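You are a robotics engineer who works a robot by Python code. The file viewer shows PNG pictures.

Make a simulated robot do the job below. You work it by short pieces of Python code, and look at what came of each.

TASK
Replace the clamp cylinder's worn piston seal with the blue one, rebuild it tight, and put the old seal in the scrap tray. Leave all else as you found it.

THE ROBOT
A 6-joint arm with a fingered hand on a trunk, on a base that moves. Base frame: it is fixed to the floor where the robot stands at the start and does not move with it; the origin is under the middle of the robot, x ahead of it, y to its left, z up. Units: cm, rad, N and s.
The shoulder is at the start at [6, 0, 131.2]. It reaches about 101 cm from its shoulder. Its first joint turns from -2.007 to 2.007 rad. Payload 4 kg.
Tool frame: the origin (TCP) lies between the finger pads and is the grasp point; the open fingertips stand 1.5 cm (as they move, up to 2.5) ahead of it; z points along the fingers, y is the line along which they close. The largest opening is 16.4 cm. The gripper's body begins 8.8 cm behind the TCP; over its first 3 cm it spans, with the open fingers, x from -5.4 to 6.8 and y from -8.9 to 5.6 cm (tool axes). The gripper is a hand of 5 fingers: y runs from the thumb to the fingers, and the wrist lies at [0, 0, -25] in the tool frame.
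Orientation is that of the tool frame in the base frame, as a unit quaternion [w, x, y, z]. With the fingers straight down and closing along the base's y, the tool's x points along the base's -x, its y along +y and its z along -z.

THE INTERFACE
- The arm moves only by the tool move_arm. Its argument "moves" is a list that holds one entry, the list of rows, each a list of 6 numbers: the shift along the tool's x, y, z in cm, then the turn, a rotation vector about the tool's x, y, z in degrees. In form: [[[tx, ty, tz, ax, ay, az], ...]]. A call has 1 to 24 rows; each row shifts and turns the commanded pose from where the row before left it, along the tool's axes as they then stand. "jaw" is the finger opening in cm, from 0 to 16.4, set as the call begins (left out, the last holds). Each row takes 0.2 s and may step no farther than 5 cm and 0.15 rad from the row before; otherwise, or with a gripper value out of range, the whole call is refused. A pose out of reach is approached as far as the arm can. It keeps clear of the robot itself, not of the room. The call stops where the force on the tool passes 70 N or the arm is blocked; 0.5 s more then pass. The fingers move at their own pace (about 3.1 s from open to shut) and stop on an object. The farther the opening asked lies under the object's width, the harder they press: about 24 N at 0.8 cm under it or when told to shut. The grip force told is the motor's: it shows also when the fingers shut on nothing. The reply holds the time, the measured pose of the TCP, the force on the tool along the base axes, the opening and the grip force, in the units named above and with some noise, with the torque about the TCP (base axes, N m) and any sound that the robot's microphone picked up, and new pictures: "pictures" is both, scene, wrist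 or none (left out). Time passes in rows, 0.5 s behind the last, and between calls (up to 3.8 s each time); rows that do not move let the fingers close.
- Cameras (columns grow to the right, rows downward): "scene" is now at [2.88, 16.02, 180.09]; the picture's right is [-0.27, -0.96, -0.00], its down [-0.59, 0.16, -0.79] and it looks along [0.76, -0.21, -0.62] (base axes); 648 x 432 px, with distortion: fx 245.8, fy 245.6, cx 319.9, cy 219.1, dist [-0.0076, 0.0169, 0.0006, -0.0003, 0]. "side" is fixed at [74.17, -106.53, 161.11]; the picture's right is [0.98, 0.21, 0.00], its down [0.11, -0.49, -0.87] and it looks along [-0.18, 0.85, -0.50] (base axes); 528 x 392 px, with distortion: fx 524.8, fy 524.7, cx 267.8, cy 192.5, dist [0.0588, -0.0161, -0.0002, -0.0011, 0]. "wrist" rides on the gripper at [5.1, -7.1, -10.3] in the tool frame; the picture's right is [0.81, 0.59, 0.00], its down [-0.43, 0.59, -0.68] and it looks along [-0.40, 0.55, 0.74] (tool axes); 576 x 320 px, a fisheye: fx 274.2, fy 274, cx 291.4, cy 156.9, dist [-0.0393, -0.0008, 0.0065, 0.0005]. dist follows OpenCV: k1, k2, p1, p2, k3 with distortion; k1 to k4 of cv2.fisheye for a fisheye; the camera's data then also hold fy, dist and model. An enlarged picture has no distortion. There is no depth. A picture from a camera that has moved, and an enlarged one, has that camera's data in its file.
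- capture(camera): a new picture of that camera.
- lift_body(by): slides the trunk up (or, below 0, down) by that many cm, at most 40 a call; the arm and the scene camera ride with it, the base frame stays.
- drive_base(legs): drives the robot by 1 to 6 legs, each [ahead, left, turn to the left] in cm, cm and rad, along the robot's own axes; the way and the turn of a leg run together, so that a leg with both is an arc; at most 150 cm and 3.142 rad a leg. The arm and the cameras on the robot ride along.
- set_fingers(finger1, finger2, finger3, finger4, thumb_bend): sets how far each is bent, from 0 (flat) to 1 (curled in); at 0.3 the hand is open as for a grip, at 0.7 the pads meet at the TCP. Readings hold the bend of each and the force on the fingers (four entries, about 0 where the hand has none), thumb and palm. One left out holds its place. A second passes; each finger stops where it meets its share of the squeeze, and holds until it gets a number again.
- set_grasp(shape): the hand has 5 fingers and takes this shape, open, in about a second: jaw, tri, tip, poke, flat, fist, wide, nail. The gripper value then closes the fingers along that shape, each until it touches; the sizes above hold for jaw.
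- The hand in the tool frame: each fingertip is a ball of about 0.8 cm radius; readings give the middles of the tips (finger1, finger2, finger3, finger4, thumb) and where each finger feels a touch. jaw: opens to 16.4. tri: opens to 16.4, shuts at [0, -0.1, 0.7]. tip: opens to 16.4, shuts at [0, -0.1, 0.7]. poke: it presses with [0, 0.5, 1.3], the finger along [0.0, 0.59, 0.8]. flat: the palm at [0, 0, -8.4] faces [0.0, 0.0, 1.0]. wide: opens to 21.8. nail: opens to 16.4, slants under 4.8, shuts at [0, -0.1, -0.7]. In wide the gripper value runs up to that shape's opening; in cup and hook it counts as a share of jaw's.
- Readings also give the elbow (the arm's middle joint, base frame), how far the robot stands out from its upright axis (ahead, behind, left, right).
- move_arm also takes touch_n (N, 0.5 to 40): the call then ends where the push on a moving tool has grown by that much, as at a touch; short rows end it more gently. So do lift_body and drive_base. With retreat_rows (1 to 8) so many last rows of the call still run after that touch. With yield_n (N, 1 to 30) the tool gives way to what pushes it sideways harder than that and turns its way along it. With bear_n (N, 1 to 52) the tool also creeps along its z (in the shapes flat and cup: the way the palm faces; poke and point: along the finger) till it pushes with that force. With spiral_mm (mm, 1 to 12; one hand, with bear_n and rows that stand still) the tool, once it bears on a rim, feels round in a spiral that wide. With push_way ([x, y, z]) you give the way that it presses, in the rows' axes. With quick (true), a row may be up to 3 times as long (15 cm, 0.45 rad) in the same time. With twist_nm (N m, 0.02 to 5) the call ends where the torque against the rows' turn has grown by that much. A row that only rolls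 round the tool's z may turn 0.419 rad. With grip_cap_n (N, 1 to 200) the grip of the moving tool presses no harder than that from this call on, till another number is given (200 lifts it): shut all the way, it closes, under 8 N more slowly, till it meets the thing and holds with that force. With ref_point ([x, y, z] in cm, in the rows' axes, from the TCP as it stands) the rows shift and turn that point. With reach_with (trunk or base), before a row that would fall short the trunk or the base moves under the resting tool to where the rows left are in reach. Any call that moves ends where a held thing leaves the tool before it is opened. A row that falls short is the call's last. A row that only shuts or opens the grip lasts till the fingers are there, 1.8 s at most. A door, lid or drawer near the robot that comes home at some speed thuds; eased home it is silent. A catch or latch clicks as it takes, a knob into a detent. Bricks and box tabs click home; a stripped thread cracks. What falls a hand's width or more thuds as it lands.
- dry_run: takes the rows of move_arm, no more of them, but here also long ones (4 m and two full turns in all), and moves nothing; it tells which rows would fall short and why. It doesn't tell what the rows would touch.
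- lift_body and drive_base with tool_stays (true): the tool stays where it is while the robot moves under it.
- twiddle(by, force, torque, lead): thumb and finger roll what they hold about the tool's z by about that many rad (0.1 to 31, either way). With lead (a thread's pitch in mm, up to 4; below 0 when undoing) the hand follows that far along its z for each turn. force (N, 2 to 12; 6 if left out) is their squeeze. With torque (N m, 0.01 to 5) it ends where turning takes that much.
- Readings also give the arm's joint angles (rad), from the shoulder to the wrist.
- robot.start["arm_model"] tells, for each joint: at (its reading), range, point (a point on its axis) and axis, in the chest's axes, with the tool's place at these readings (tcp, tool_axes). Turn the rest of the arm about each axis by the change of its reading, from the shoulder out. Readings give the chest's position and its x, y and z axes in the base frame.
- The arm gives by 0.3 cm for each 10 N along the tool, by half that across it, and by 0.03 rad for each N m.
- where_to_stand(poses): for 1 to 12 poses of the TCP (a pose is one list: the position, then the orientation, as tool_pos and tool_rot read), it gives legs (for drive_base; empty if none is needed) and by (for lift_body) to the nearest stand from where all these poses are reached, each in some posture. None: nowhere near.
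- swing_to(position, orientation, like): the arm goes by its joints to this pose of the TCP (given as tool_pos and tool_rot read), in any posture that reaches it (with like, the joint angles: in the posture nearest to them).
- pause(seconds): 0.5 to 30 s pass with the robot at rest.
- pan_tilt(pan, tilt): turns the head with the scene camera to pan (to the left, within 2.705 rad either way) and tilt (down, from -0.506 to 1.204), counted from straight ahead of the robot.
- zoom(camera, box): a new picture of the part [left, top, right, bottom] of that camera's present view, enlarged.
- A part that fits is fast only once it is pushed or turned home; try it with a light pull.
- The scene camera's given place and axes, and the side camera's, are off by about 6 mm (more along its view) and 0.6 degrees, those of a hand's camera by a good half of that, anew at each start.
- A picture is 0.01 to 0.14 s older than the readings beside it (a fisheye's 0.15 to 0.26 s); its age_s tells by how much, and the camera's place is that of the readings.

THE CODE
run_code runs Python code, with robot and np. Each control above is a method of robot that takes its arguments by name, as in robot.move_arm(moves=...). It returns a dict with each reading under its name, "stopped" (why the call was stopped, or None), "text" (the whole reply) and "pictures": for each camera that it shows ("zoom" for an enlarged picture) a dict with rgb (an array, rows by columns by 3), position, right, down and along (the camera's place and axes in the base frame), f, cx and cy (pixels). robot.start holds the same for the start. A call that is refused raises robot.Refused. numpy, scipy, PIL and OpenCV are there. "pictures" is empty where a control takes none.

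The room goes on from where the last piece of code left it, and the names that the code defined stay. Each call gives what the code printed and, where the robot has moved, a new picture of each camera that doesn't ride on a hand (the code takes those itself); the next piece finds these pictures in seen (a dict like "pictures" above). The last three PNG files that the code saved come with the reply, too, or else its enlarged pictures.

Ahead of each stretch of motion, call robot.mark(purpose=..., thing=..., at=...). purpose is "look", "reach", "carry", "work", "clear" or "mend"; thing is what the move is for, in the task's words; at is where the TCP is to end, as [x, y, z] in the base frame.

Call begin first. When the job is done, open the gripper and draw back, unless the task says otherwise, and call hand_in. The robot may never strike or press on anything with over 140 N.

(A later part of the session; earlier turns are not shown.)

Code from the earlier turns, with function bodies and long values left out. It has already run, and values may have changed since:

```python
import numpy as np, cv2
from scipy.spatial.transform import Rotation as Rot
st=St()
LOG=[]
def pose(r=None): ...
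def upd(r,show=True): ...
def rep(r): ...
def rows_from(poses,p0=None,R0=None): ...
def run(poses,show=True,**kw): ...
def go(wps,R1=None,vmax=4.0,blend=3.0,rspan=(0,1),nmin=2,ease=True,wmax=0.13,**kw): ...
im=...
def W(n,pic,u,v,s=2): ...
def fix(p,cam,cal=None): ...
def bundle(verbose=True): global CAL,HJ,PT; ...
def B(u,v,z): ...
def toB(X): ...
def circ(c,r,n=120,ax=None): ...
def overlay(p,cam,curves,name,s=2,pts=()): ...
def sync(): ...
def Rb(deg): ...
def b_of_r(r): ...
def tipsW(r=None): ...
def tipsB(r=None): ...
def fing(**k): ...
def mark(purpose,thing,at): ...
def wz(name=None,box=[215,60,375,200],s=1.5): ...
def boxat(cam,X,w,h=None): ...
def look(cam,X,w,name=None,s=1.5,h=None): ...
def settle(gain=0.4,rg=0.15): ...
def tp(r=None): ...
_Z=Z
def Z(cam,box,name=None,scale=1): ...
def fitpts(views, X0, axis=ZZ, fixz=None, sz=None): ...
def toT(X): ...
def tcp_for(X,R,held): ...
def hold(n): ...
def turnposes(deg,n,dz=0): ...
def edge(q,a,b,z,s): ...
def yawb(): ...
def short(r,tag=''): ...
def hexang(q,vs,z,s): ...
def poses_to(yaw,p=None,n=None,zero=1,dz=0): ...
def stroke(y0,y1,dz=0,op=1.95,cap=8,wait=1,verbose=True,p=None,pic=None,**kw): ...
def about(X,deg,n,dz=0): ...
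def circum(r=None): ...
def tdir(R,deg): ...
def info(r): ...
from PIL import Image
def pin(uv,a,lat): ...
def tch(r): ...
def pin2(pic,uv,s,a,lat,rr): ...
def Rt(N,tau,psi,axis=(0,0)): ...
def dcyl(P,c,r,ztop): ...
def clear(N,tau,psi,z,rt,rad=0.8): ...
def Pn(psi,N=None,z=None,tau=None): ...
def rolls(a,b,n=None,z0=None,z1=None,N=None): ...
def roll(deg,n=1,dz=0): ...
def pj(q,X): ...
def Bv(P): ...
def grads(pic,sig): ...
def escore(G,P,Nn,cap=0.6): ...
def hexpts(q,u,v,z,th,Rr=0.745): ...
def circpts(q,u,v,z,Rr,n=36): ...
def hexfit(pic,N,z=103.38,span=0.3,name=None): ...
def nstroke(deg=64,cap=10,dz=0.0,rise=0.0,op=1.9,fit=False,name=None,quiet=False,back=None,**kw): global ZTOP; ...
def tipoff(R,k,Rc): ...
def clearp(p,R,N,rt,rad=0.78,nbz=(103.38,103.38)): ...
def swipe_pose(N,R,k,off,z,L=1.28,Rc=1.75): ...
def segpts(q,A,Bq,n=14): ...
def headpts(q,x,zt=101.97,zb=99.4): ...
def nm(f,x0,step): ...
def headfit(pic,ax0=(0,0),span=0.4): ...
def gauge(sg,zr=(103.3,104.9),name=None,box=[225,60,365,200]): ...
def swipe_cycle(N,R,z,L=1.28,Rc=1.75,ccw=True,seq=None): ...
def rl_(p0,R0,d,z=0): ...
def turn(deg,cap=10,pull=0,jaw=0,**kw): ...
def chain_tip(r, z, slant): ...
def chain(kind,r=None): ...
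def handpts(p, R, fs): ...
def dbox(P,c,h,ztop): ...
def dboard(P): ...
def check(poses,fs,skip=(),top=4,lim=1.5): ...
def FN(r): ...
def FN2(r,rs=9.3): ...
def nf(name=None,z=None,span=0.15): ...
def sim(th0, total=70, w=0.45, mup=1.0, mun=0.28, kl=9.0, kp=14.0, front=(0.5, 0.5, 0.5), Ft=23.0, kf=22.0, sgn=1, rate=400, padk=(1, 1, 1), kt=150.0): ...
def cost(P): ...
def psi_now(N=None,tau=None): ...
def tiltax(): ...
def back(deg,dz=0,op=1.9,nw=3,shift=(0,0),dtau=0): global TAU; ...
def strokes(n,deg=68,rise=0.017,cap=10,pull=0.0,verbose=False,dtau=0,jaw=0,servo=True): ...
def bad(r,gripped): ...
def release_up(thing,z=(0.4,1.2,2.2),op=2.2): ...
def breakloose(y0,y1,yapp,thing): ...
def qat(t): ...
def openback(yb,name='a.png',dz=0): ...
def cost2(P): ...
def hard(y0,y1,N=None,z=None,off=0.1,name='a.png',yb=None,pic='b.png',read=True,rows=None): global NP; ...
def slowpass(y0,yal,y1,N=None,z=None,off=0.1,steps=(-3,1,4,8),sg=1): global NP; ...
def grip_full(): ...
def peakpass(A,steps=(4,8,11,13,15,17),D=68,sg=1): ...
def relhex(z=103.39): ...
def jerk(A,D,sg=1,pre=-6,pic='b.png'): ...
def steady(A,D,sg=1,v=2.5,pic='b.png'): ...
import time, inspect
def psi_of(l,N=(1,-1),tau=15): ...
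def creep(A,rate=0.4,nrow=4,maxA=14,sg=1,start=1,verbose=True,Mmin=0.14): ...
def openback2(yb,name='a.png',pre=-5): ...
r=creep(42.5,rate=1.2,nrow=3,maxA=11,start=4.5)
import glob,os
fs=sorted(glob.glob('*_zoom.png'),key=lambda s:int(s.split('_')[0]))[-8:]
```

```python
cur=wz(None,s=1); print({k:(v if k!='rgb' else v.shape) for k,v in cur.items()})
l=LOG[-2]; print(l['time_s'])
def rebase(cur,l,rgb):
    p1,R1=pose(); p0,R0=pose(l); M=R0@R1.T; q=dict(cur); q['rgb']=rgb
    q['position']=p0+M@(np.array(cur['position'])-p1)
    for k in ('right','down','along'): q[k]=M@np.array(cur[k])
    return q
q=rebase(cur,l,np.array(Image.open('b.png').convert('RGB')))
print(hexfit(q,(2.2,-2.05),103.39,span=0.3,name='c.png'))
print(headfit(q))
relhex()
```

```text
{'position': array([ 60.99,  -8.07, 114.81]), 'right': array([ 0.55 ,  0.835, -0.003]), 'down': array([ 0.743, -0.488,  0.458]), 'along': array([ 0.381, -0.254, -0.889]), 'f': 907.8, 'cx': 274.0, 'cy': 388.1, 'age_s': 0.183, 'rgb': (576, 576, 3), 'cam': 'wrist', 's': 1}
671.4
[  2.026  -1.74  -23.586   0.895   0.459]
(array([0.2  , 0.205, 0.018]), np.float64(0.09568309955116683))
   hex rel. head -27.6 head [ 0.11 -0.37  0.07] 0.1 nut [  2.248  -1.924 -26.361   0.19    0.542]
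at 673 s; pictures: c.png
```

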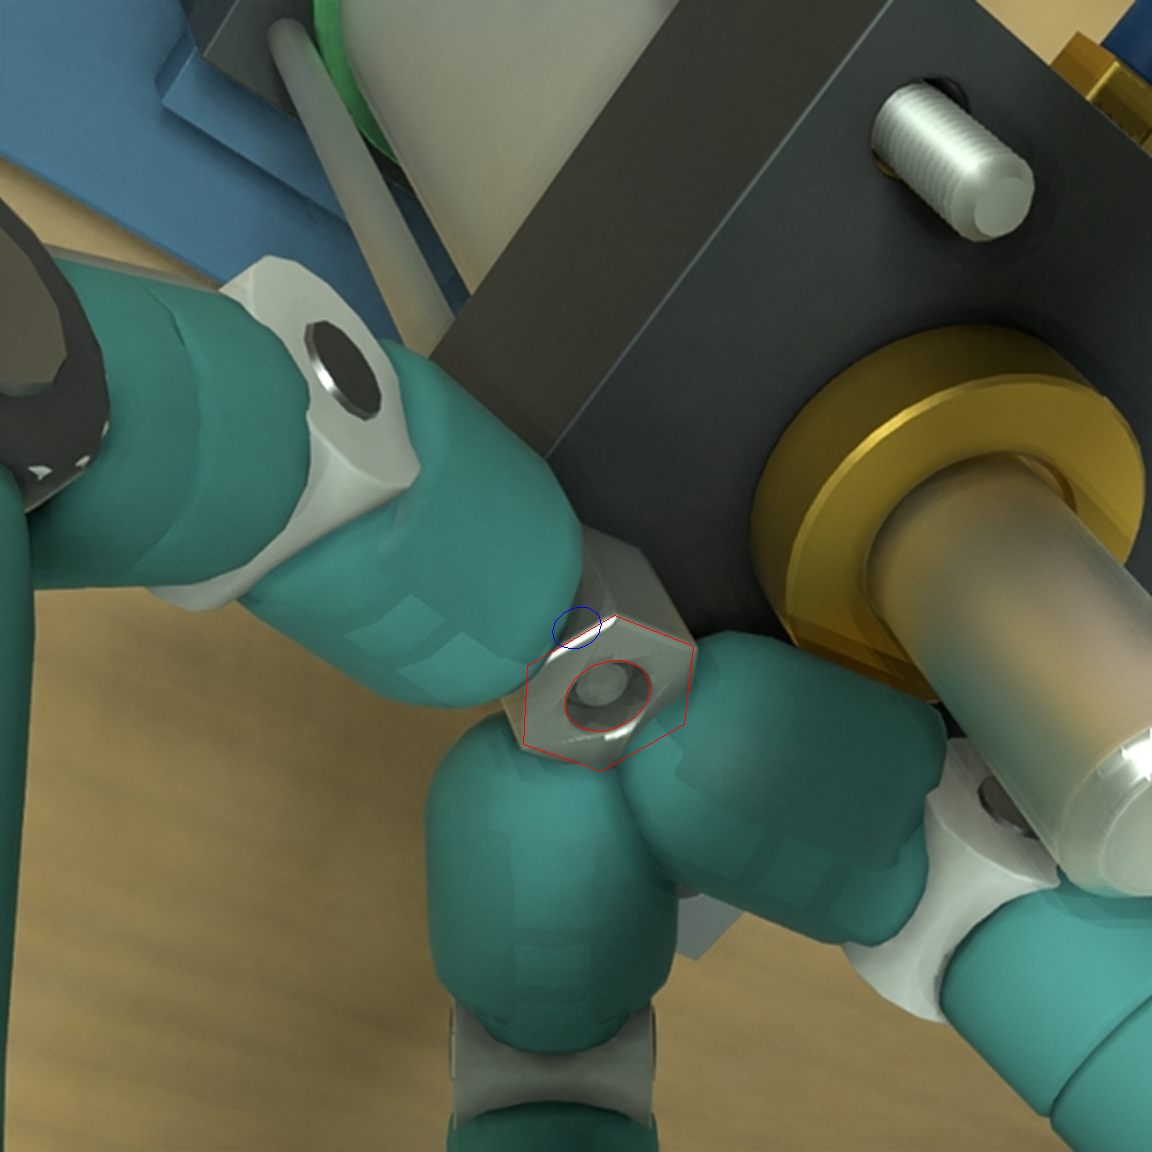

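```python
NP=np.array([2.15,-2.05])
for ps in (-250,-245,-240,-230,-207,-185,-175,-168):
    print('  ',ps,end=' ')
    check([Pn(ps,N=(2.18,-2.03),z=102.6)]*2,[FN(1.2),FN(1.8)],skip=('nut+1-1','stud+1-1'),top=3,lim=0.45)
seq=[(-90,102.9),(-84,103.8),(-86,105.0),(-100,106.0),(-123,106.3),(-146,106.3),(-169,106.3),(-192,106.1),(-210,105.2),(-220,104.0),(-228,103.1),(-236,102.7),(-241,102.63)]
ps_=[Pn(a,z=z) for a,z in seq]
def dense(ps,k=4):
    out=[]; p,R=st.cp,st.cR
    for q,Q in ps:
        rv=Rot.from_matrix(Q@R.T).as_rotvec()
        for t in np.linspace(0,1,k+1)[1:]: out.append((p+(q-p)*t,Rot.from_rotvec(rv*t).as_matrix()@R))
        p,R=q,Q
    return out
check(dense(ps_),FN(1.8),skip=('stud+1-1',),top=6)
```

```text
-250   clear: [('rod', -0.12, 'f3', 1), ('bush', 0.02, 'f3', 1)]
   -245   clear: [('bush', 0.06, 'f3', 1), ('rod', 0.12, 'f3', 1)]
   -240   clear: [('bush', 0.12, 'f3', 1), ('rod', 0.35, 'f3', 1), ('stud-1-1', 0.39, 'f3', 1)]
   -230   clear: [('bush', 0.29, 'f3', 1), ('stud-1-1', 0.3, 'f3', 1), ('head', 0.43, 'f2', 0)]
   -207   clear: [('head', 0.35, 'f2', 0)]
   -185   clear: [('head', 0.26, 'f2', 0), ('stud+1+1', 0.28, 'f5', 1), ('bush', 0.41, 'f5', 1)]
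   -175   clear: [('bush', 0.21, 'f5', 1), ('head', 0.24, 'f2', 0), ('stud+1+1', 0.3, 'f5', 1)]
   -168   clear: [('bush', 0.1, 'f5', 1), ('head', 0.25, 'f2', 0), ('rod', 0.26, 'f5', 1)]
  clear: [('bush', 0.13, 'f3', 51), ('nut+1-1', 0.13, 'f3', 51), ('rod', 0.33, 'f3', 51), ('head', 0.4, 'f3', 0), ('stud-1-1', 0.4, 'f3', 47)]
at 673 s; pictures: none, as the robot has not moved
```

```python
mark('reach','hex nut',B(*NP,102.63))
r=run(ps_[:10],show=False,jaw=2.1); short(r); tch(r)
if not bad(r,False):
    r=run(ps_[10:],show=False,touch_n=3); short(r); tch(r)
print(psi_now()); h=nf('a.png',span=0.225)
wz('b.png',s=1);
```

```text
Traceback (most recent call last):
  File "code157", line 2, in <module>
    r=run(ps_[:10],show=False,jaw=2.1); short(r); tch(r)
  File "code9", line 61, in run
    r=robot.move_arm(moves=[rows_from(ch)],**k)
Refused: row 1 steps farther than a row can; nothing moved
at 673 s; pictures: scene, side
```

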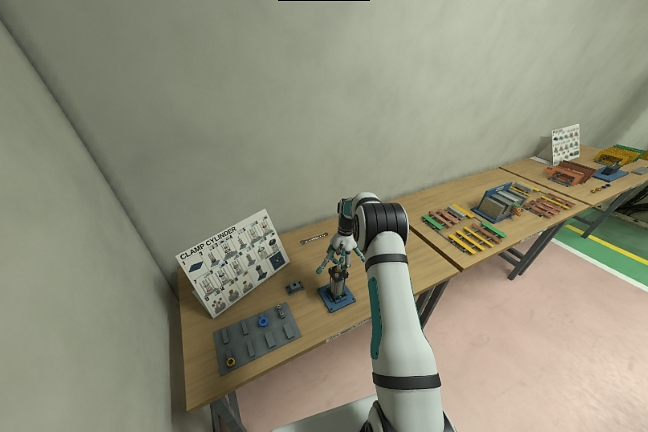

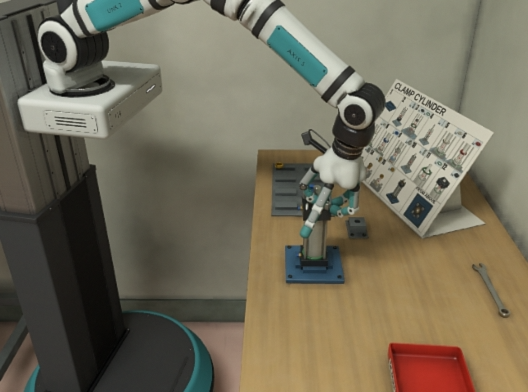

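```python
seq=[(-92,102.9),(-86,103.8),(-88,105.0),(-96,106.2),(-119.5,106.2),(-143,106.2),(-166.5,106.2),(-190,106.2),(-208,106.2),(-216,105.2),(-224,104.0),(-230,103.1),(-236,102.7),(-241,102.63)]
ps_=[Pn(a,z=z) for a,z in seq]
c=check(dense(ps_),FN(1.8),skip=('stud+1-1',),top=6)
assert c>0.05
r=run(ps_[:11],show=False,jaw=2.1); short(r); tch(r)
if not bad(r,False):
    r=run(ps_[11:],show=False,touch_n=3); short(r); tch(r)
print(psi_now()); h=nf('a.png',span=0.225)
wz('b.png',s=1);
```

```text
clear: [('bush', 0.13, 'f3', 55), ('nut+1-1', 0.13, 'f3', 55), ('rod', 0.31, 'f5', 0), ('head', 0.4, 'f3', 0), ('stud-1-1', 0.4, 'f3', 51)]
 t=675.8 B=[  2.19  -1.9  103.86] F=[0.3, 0.7, -0.1] Mz=0.02 w=2.2 g=0.0 ff=[0.1, 0.1, 0.0] 
 t=677.1 B=[  2.14  -2.02 102.53] F=[-0.1, 0.8, -0.3] Mz=0.01 w=2.2 g=0.1 ff=[0.0, 0.0, 0.0] 
-241.00000000000003
    nut [  2.374  -2.137 -26.031   0.18    0.509]
at 677 s; pictures: scene, side, a.png, b.png
```

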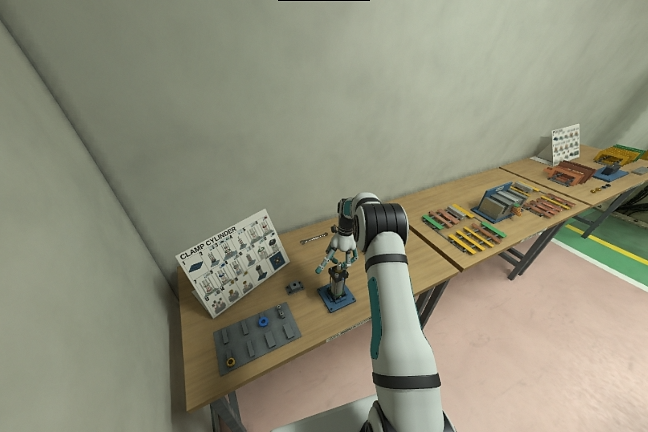

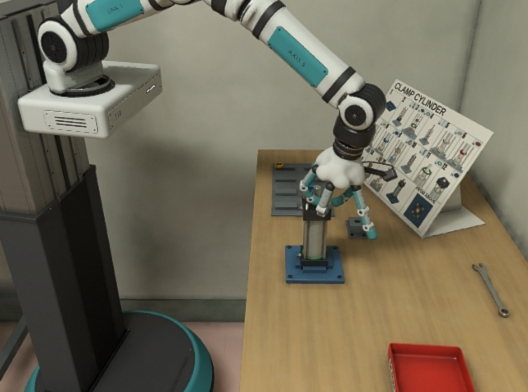

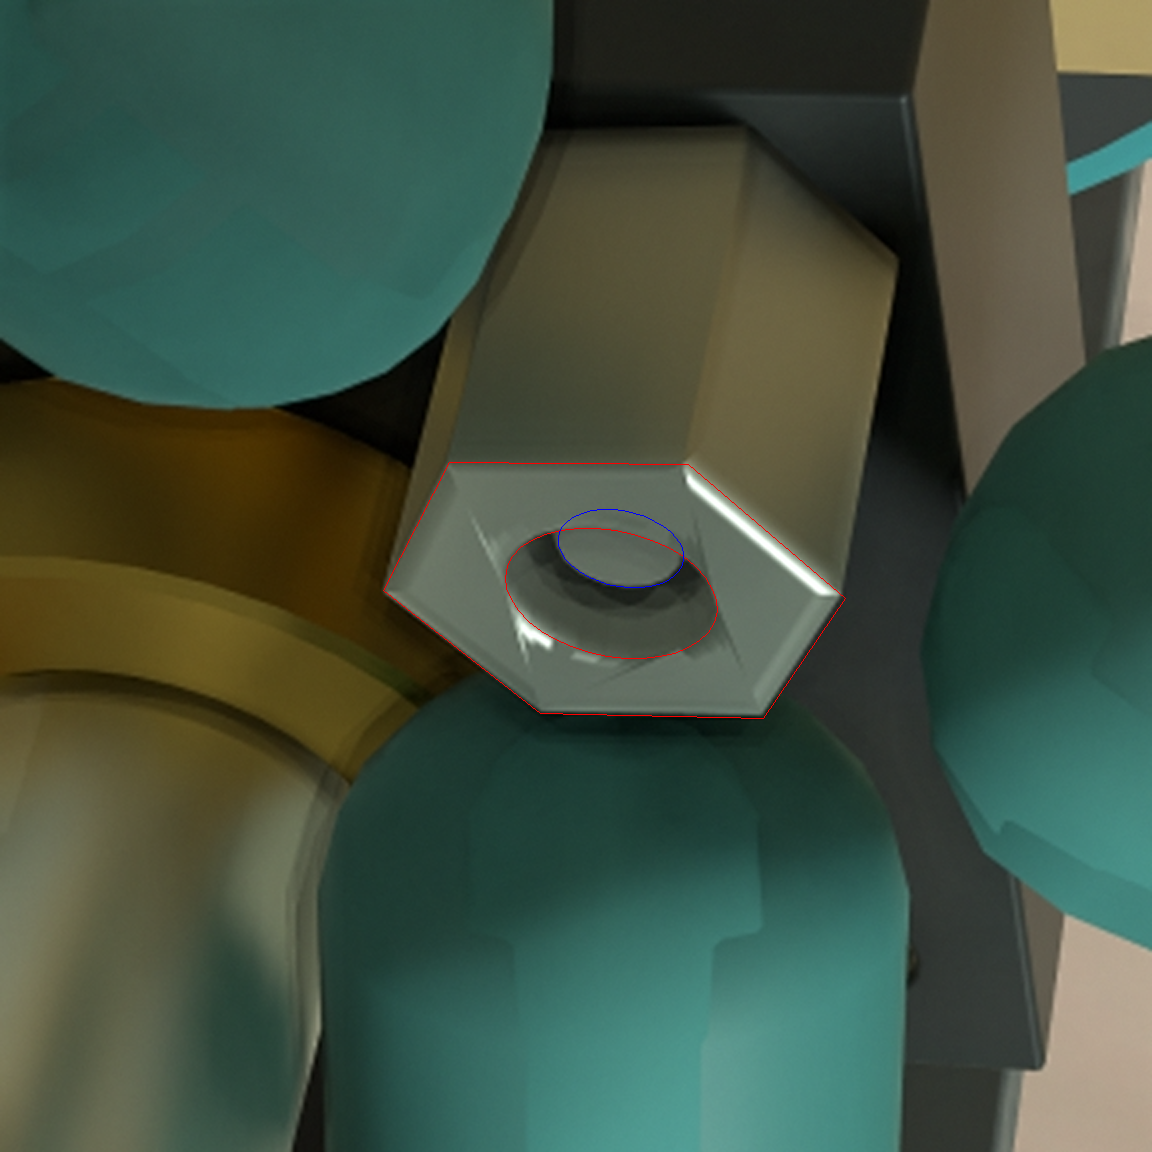

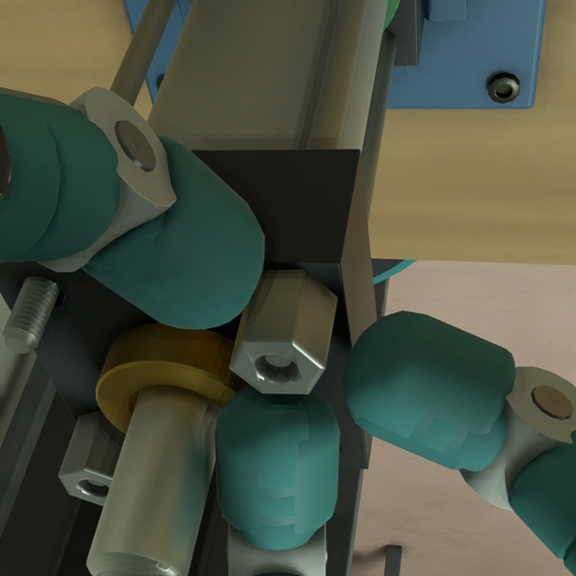

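```python
NP=np.array([2.2,-2.07]); ZG=102.66
mark('work','hex nut',B(*NP,ZG))
r=run([Pn(-242)],show=False); short(r); tch(r)
r=creep(36,rate=1.6,nrow=3,maxA=29,start=5,Mmin=0.08)
bp=wz('b.png',s=1)
print(psi_now())
h=openback(-241)
print(hexfit(bp,NP,103.39,span=0.3))
```

```text
t=677.6 B=[  2.32  -1.97 102.55] F=[0.3, -0.3, -0.6] Mz=0.03 w=2.2 g=0.0 ff=[0.1, 0.0, 0.1] 
wound t=680.6 B=[  2.21  -2.12 102.54] F=[-2.8, -0.1, 0.9] Mz=-0.11 w=0.89 g=24.3 ff=[17.5, 12.5, 19.8] 
      |2: F17.5 r1.31 l0.42 z-0.82 (in0.47 lat-0.27 dn0.86) |3: F12.5 r1.17 l0.49 z-0.81 (in0.54 lat-0.26 dn0.21) |5: F19.8 r1.13 l-0.04 z-0.70 (in0.40 lat0.04 dn-0.12)
9.8 t=681.7 B=[  2.19  -2.11 102.58] F=[-3.4, 0.0, 0.9] Mz=-0.19 w=0.89 g=24.2 ff=[22.3, 12.7, 23.1] 
14.6 t=682.8 B=[  2.15  -1.98 102.75] F=[-2.9, -1.7, 3.1] Mz=-0.18 w=0.94 g=24.2 ff=[20.7, 12.1, 26.2] 
      |2: F20.7 r1.47 l0.38 z-0.70 (in0.50 lat-0.34 dn0.68) |3: F12.1 r1.18 l0.06 z-0.77 (in0.52 lat-0.20 dn0.19) |5: F26.2 r1.21 l0.03 z-0.75 (in0.45 lat-0.04 dn0.23)
-191.40000000000003
 t=685.5 B=[  2.4   -1.99 102.64] F=[-0.1, -0.2, 2.1] Mz=0.03 w=1.98 g=0.1 ff=[0.0, 0.0, 0.1] 
    nut [  2.201  -2.057 -25.95    0.175   0.494]
[  2.507  -2.125 -25.203   0.185   0.448]
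at 685 s; pictures: scene, side, b.png, a.png
```

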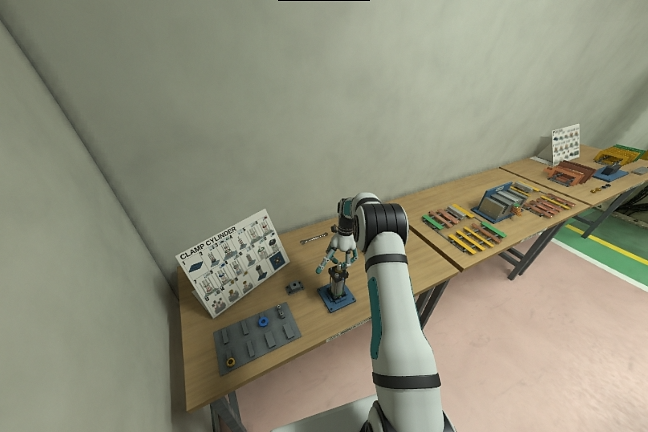

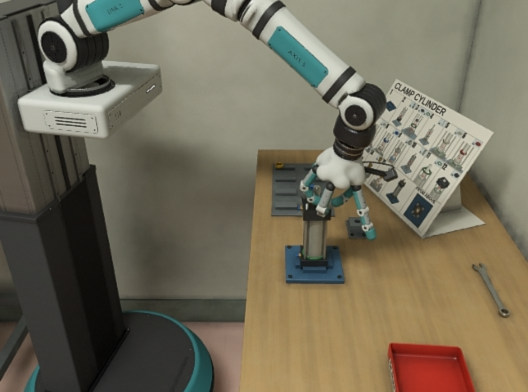

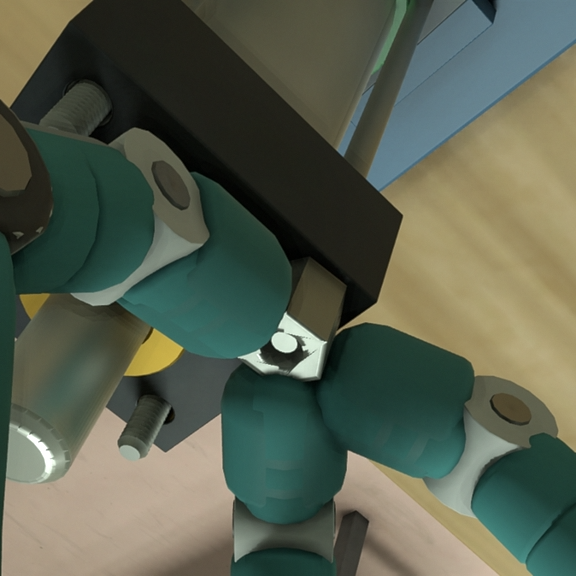

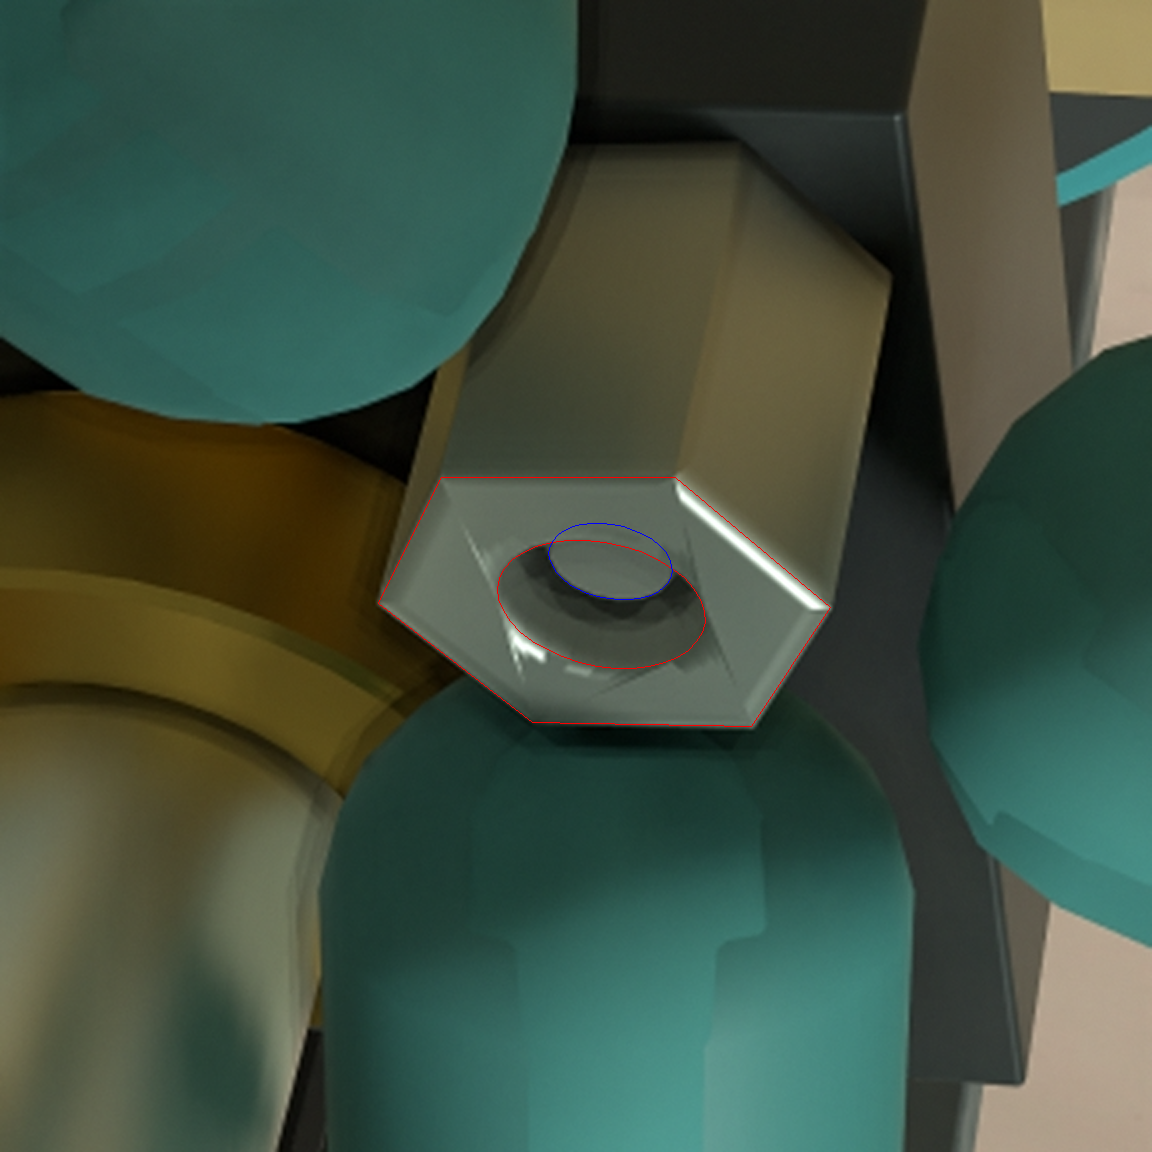

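```python
N3=np.array([2.2,-2.07]); N4=np.array([-2.1,2.27])
def interp_poses(keys,vmax=1.6,wmax=0.14):
    out=[]; p,R=st.cp,st.cR
    for q,Q in keys:
        rv=Rot.from_matrix(Q@R.T).as_rotvec(); n=max(1,int(np.ceil(np.linalg.norm(q-p)/vmax-1e-6)),int(np.ceil(np.linalg.norm(rv)/wmax-1e-6)))
        for t in np.linspace(0,1,n+1)[1:]: out.append((p+(q-p)*t,Rot.from_rotvec(rv*t).as_matrix()@R))
        p,R=q,Q
    return out
keys=[Pn(-234,N3,103.1),Pn(-228,N3,104.4),Pn(-230,N3,106.0),(B(1.2,-1.1,107.0),Rt((1,-1),9,-234)),(B(-1.1,1.2,107.0),Rt((-1,1),7,-242)),Pn(-247,N4,106.0,13),Pn(-252,N4,104.8,15)]
ps_=interp_poses(keys); print(len(ps_))
c=check(dense(ps_),FN(1.8),skip=('stud+1-1','stud-1+1'),top=6)
for ps in (-278,-272,-260,-243,-220,-210,-204):
    print('  ',ps,end=' ')
    check([Pn(ps,N=N4,z=102.6)]*2,[FN(1.2),FN(1.8)],skip=('nut-1+1','stud-1+1'),top=3,lim=0.45)
print(robot.dry_run(moves=[rows_from([Pn(-260,N4,104),Pn(-278,N4,102.6)])])['text'][:400])
```

```text
11
  clear: [('nut+1-1', 0.14, 'f3', 0), ('bush', 0.29, 'f3', 0), ('rod', 0.42, 'f3', 0), ('stud-1-1', 0.53, 'f3', 0), ('head', 0.8, 'f2', 0), ('nut-1+1', 1.26, 'f3', 43)]
   -278   clear: [('bush', 0.23, 'f5', 1), ('head', 0.26, 'f3', 0), ('stud+1+1', 0.37, 'f5', 1)]
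   -272   clear: [('head', 0.26, 'f3', 0), ('stud+1+1', 0.3, 'f5', 1), ('bush', 0.34, 'f5', 1)]
   -260   clear: [('head', 0.29, 'f3', 0)]
   -243   clear: [('head', 0.37, 'f3', 0)]
   -220   clear: [('bush', 0.36, 'f2', 1), ('stud-1-1', 0.36, 'f2', 1)]
   -210   clear: [('bush', 0.18, 'f2', 1), ('rod', 0.42, 'f2', 1), ('stud-1-1', 0.43, 'f2', 1)]
   -204   clear: [('bush', 0.1, 'f2', 1), ('rod', 0.13, 'f2', 1)]
would fall short: row 2 (row 2: joint 6 at its end (1 is at the shoulder); short by 0.8 cm and 0.175 rad; another posture of the arm reaches the last pose; with reach_with the robot looks for a place from which the rows are in reach)
fingertips at the last pose, as now bent (base frame): [[64.6, -18.5, 105.8], [59.1, -9.1, 103.1], [59.1, -7.1, 102.9], [63.4, 3.4, 102.6], [62.3, -7.8, 103.6]]
at 685 s; pictures: scene, side
```

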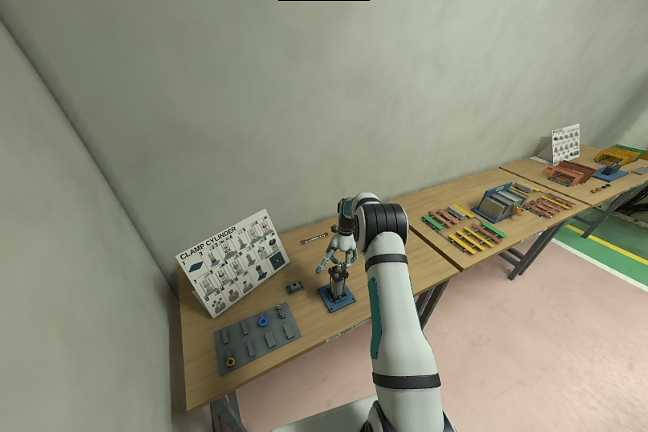

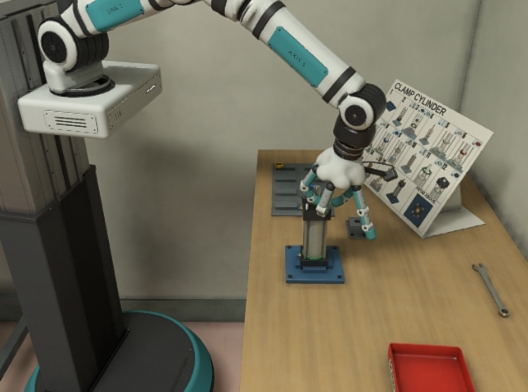

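```python
mark('reach','hex nut',B(*N4,102.63))
r=run(ps_,show=False,jaw=2.1); short(r); tch(r)
NP=N4.copy(); TAU=15
pic=Z('wrist',[240,105,340,195],None,1); print(hexfit(pic,NP,103.38,span=0.3,name='a.png'))
print(r["joints allow a turn about the tool's z of"], psi_now())
wz('b.png',s=1);
```

```text
t=688.8 B=[ -2.14   2.23 104.78] F=[-0.1, 0.4, 0.5] Mz=-0.01 w=2.12 g=0.1 ff=[0.0, 0.0, 0.0] 
[-2.204  1.94   0.789  0.145  0.489]
[0.175, -5.76] -252.0
at 689 s; pictures: scene, side, a.png, b.png
```

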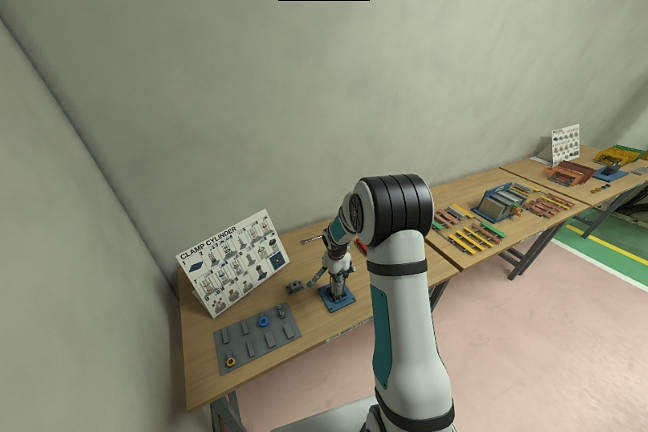

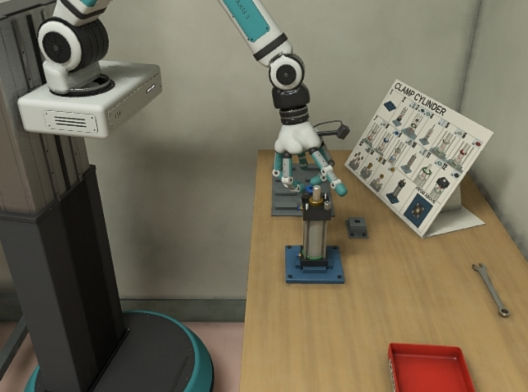

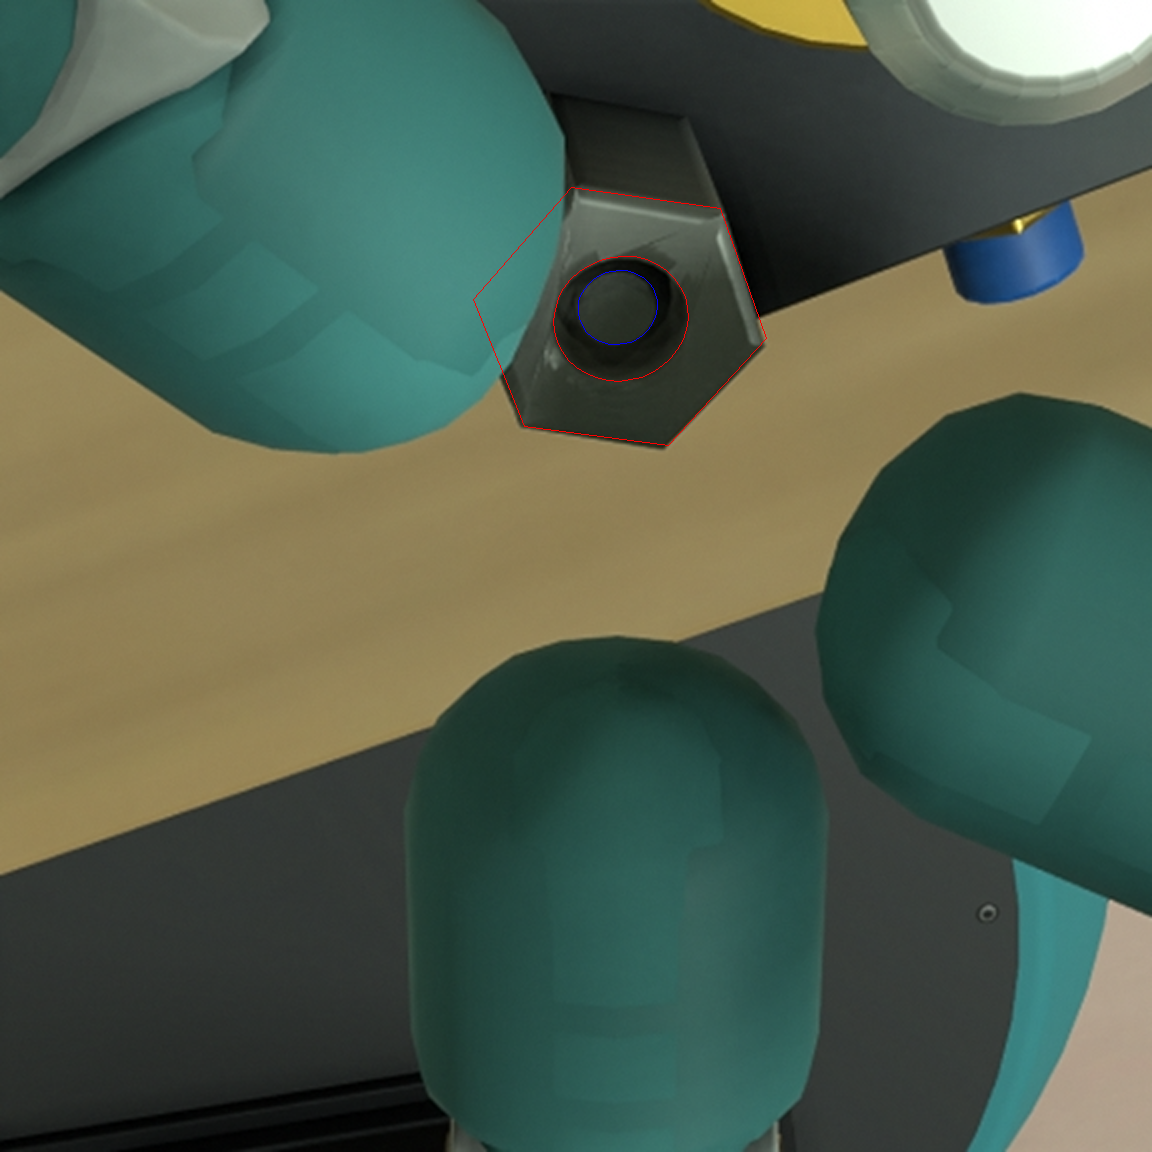

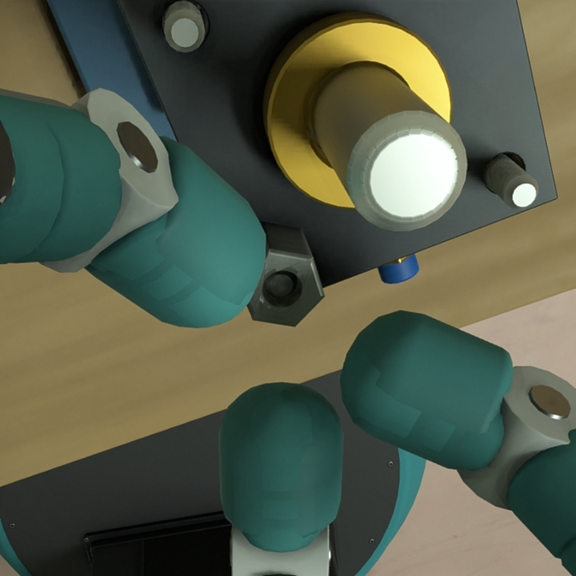

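```python
NP=np.array([-2.17,2.0]); ZG=102.65
r=run([Pn(-255,z=104.1),Pn(-258,z=103.3),Pn(-260.5,z=ZG)],show=False,touch_n=3); short(r); tch(r)
print(r["joints allow a turn about the tool's z of"], psi_now())
h=nf('a.png',span=0.3); wz('b.png',s=1);
```

```text
t=690.1 B=[ -2.23   1.97 102.66] F=[0.3, 0.2, 0.3] Mz=-0.01 w=2.12 g=0.0 ff=[0.1, 0.0, 0.0] 
[0.0, -5.934] -260.5
    nut [-1.962  2.114 -1.184  0.16   0.576]
at 690 s; pictures: scene, side, a.png, b.png
```

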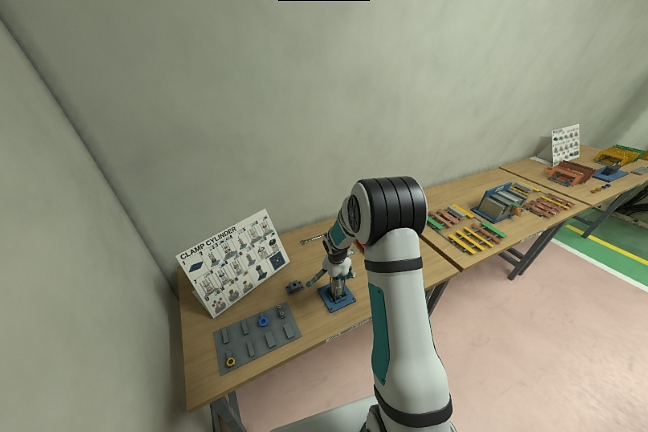

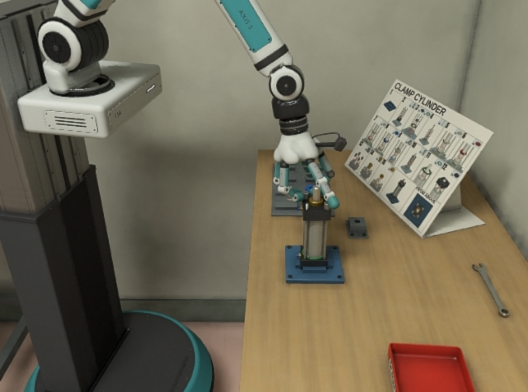

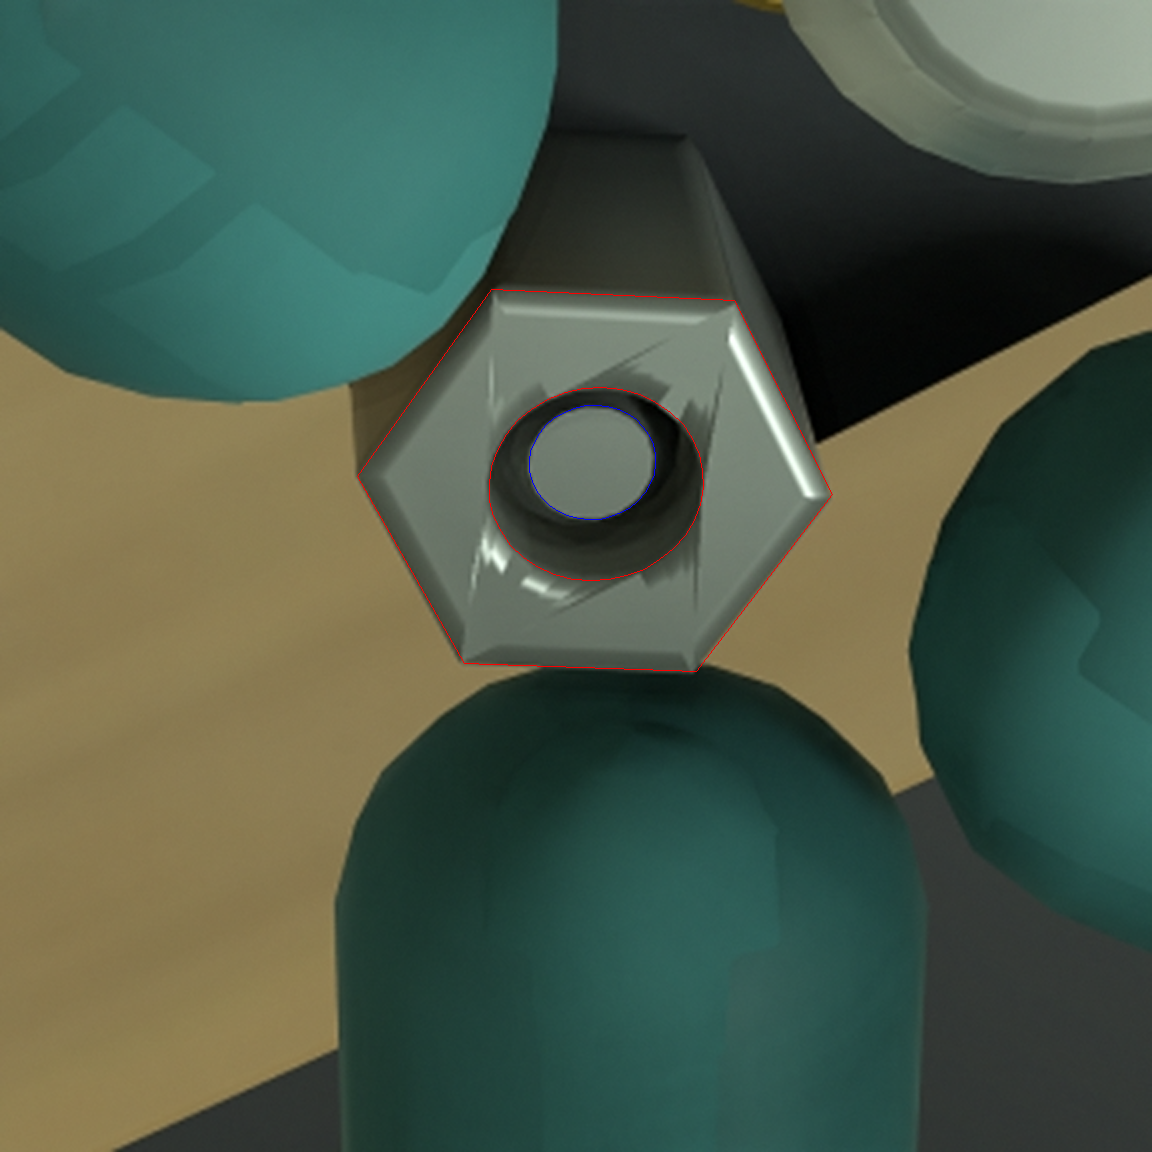

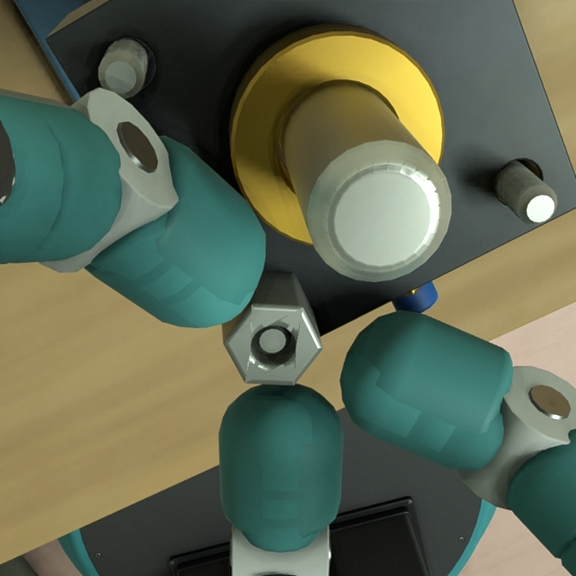

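```python
def nutrel(z=103.39,span=0.3,name=None):
    c=Z('wrist',[255,115,325,185],None,1); h=hexfit(c,NP,z,span=span,name=name)
    # TCP that belongs to this picture's camera data
    Rw=np.array([c['right'],c['down'],c['along']]).T
    p,R=pose(); cam=np.array(c['position']); tcp=cam-R@np.array([5.1,-7.1,-10.3])
    print('   nut',h,'tcp(pic)',toB(tcp).round(2),'tcp(read)',toB(p).round(2),'cmd',toB(st.cp).round(2)); return h
for k in range(3): nutrel()
```

```text
nut [-1.962  2.114 -0.998  0.16   0.577] tcp(pic) [ -2.11   1.98 102.62] tcp(read) [ -2.23   1.97 102.66] cmd [ -2.17   2.   102.65]
   nut [-1.962  2.115 -0.985  0.16   0.576] tcp(pic) [ -2.11   1.98 102.62] tcp(read) [ -2.23   1.97 102.66] cmd [ -2.17   2.   102.65]
   nut [-1.962  2.115 -0.982  0.165  0.579] tcp(pic) [ -2.11   1.98 102.62] tcp(read) [ -2.23   1.97 102.66] cmd [ -2.17   2.   102.65]
at 690 s; pictures: 854_zoom.png, 855_zoom.png, 856_zoom.png
```

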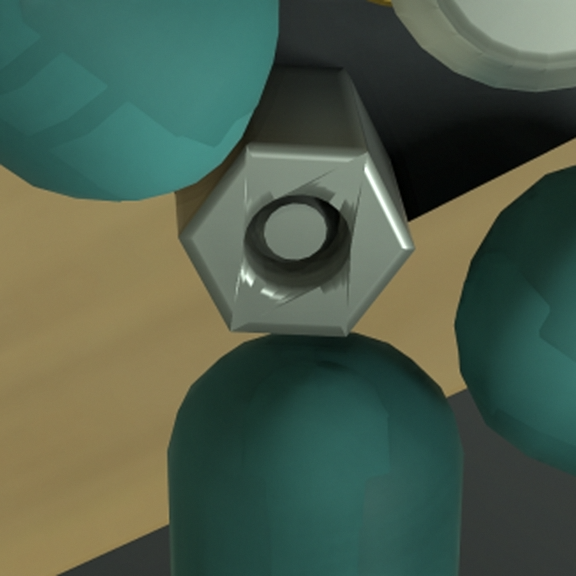

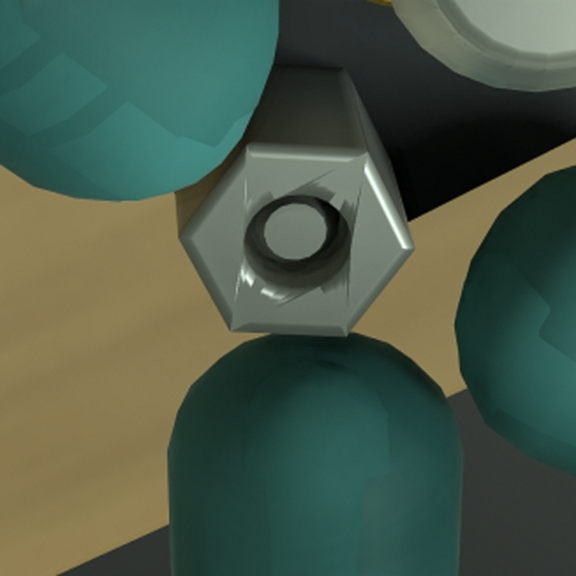

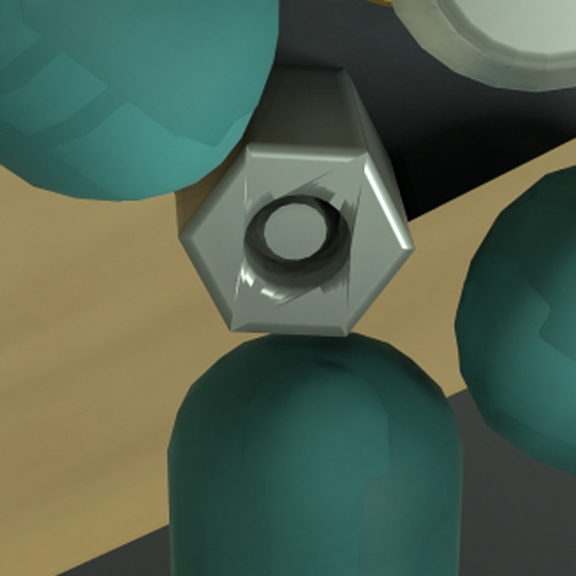

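```python
NP=np.array([-2.07,2.08]); ZG=102.66
mark('work','hex nut',B(*NP,ZG))
r=run([Pn(-260.5)],show=False); short(r); tch(r)
r=creep(19.5,rate=1.5,nrow=3,maxA=32,start=5,Mmin=0.03)
bp=wz('b.png',s=1)
print(psi_now())
h=openback(-260)
print(hexfit(bp,NP,103.39,span=0.3))
```

```text
t=690.6 B=[ -2.04   1.99 102.73] F=[-0.6, -0.5, 0.5] Mz=0.01 w=2.12 g=0.1 ff=[0.0, 0.1, 0.0] 
wound t=693.4 B=[ -2.21   2.01 102.71] F=[-1.7, 0.4, 0.1] Mz=-0.16 w=0.89 g=24.2 ff=[13.1, 14.3, 21.2] 
      |2: F13.1 r1.31 l0.31 z-0.81 (in0.54 lat-0.29 dn0.29) |3: F14.3 r1.28 l0.25 z-0.86 (in0.47 lat-0.22 dn0.87) |5: F21.2 r1.18 l-0.05 z-0.84 (in0.48 lat-0.09 dn0.11)
9.5 t=694.4 B=[ -2.22   2.03 102.72] F=[-1.1, 0.4, -0.1] Mz=-0.2 w=0.89 g=23.9 ff=[14.2, 14.6, 22.3] 
14.0 t=695.5 B=[ -2.21   2.05 102.74] F=[-1.6, -1.4, 0.6] Mz=-0.18 w=0.89 g=24.1 ff=[16.0, 14.8, 22.8] 
18.5 t=696.6 B=[ -2.07   1.95 102.78] F=[-2.7, 1.0, 1.7] Mz=-0.12 w=0.9 g=24.5 ff=[12.2, 17.6, 20.4] 
23.0 t=697.7 B=[ -2.03   1.94 102.8 ] F=[0.3, -0.5, 1.9] Mz=-0.1 w=0.89 g=23.5 ff=[12.0, 17.1, 20.3] 
27.5 t=698.8 B=[ -2.02   1.95 102.82] F=[2.1, -0.6, 2.6] Mz=-0.07 w=0.87 g=23.7 ff=[12.6, 16.2, 20.1] 
32.0 t=699.9 B=[ -2.01   1.98 102.82] F=[1.3, -0.6, 3.1] Mz=-0.02 w=0.87 g=24.4 ff=[13.6, 14.5, 19.8] 
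      |2: F13.6 r1.24 l-0.01 z-0.76 (in0.47 lat0.03 dn0.19) |3: F14.5 r1.30 l-0.15 z-0.81 (in0.48 lat0.36 dn0.56) |5: F19.8 r1.25 l0.00 z-0.72 (in0.58 lat-0.07 dn0.46)
-208.99999999999994
 t=702.0 B=[ -2.04   2.14 102.74] F=[-0.1, -0.4, -0.5] Mz=-0.03 w=2.03 g=0.0 ff=[0.1, 0.0, 0.1] 
    nut [-2.192  1.969 -1.907  0.175  0.565]
[-2.131  2.171  0.394  0.05   0.387]
at 702 s; pictures: scene, side, b.png, a.png
```

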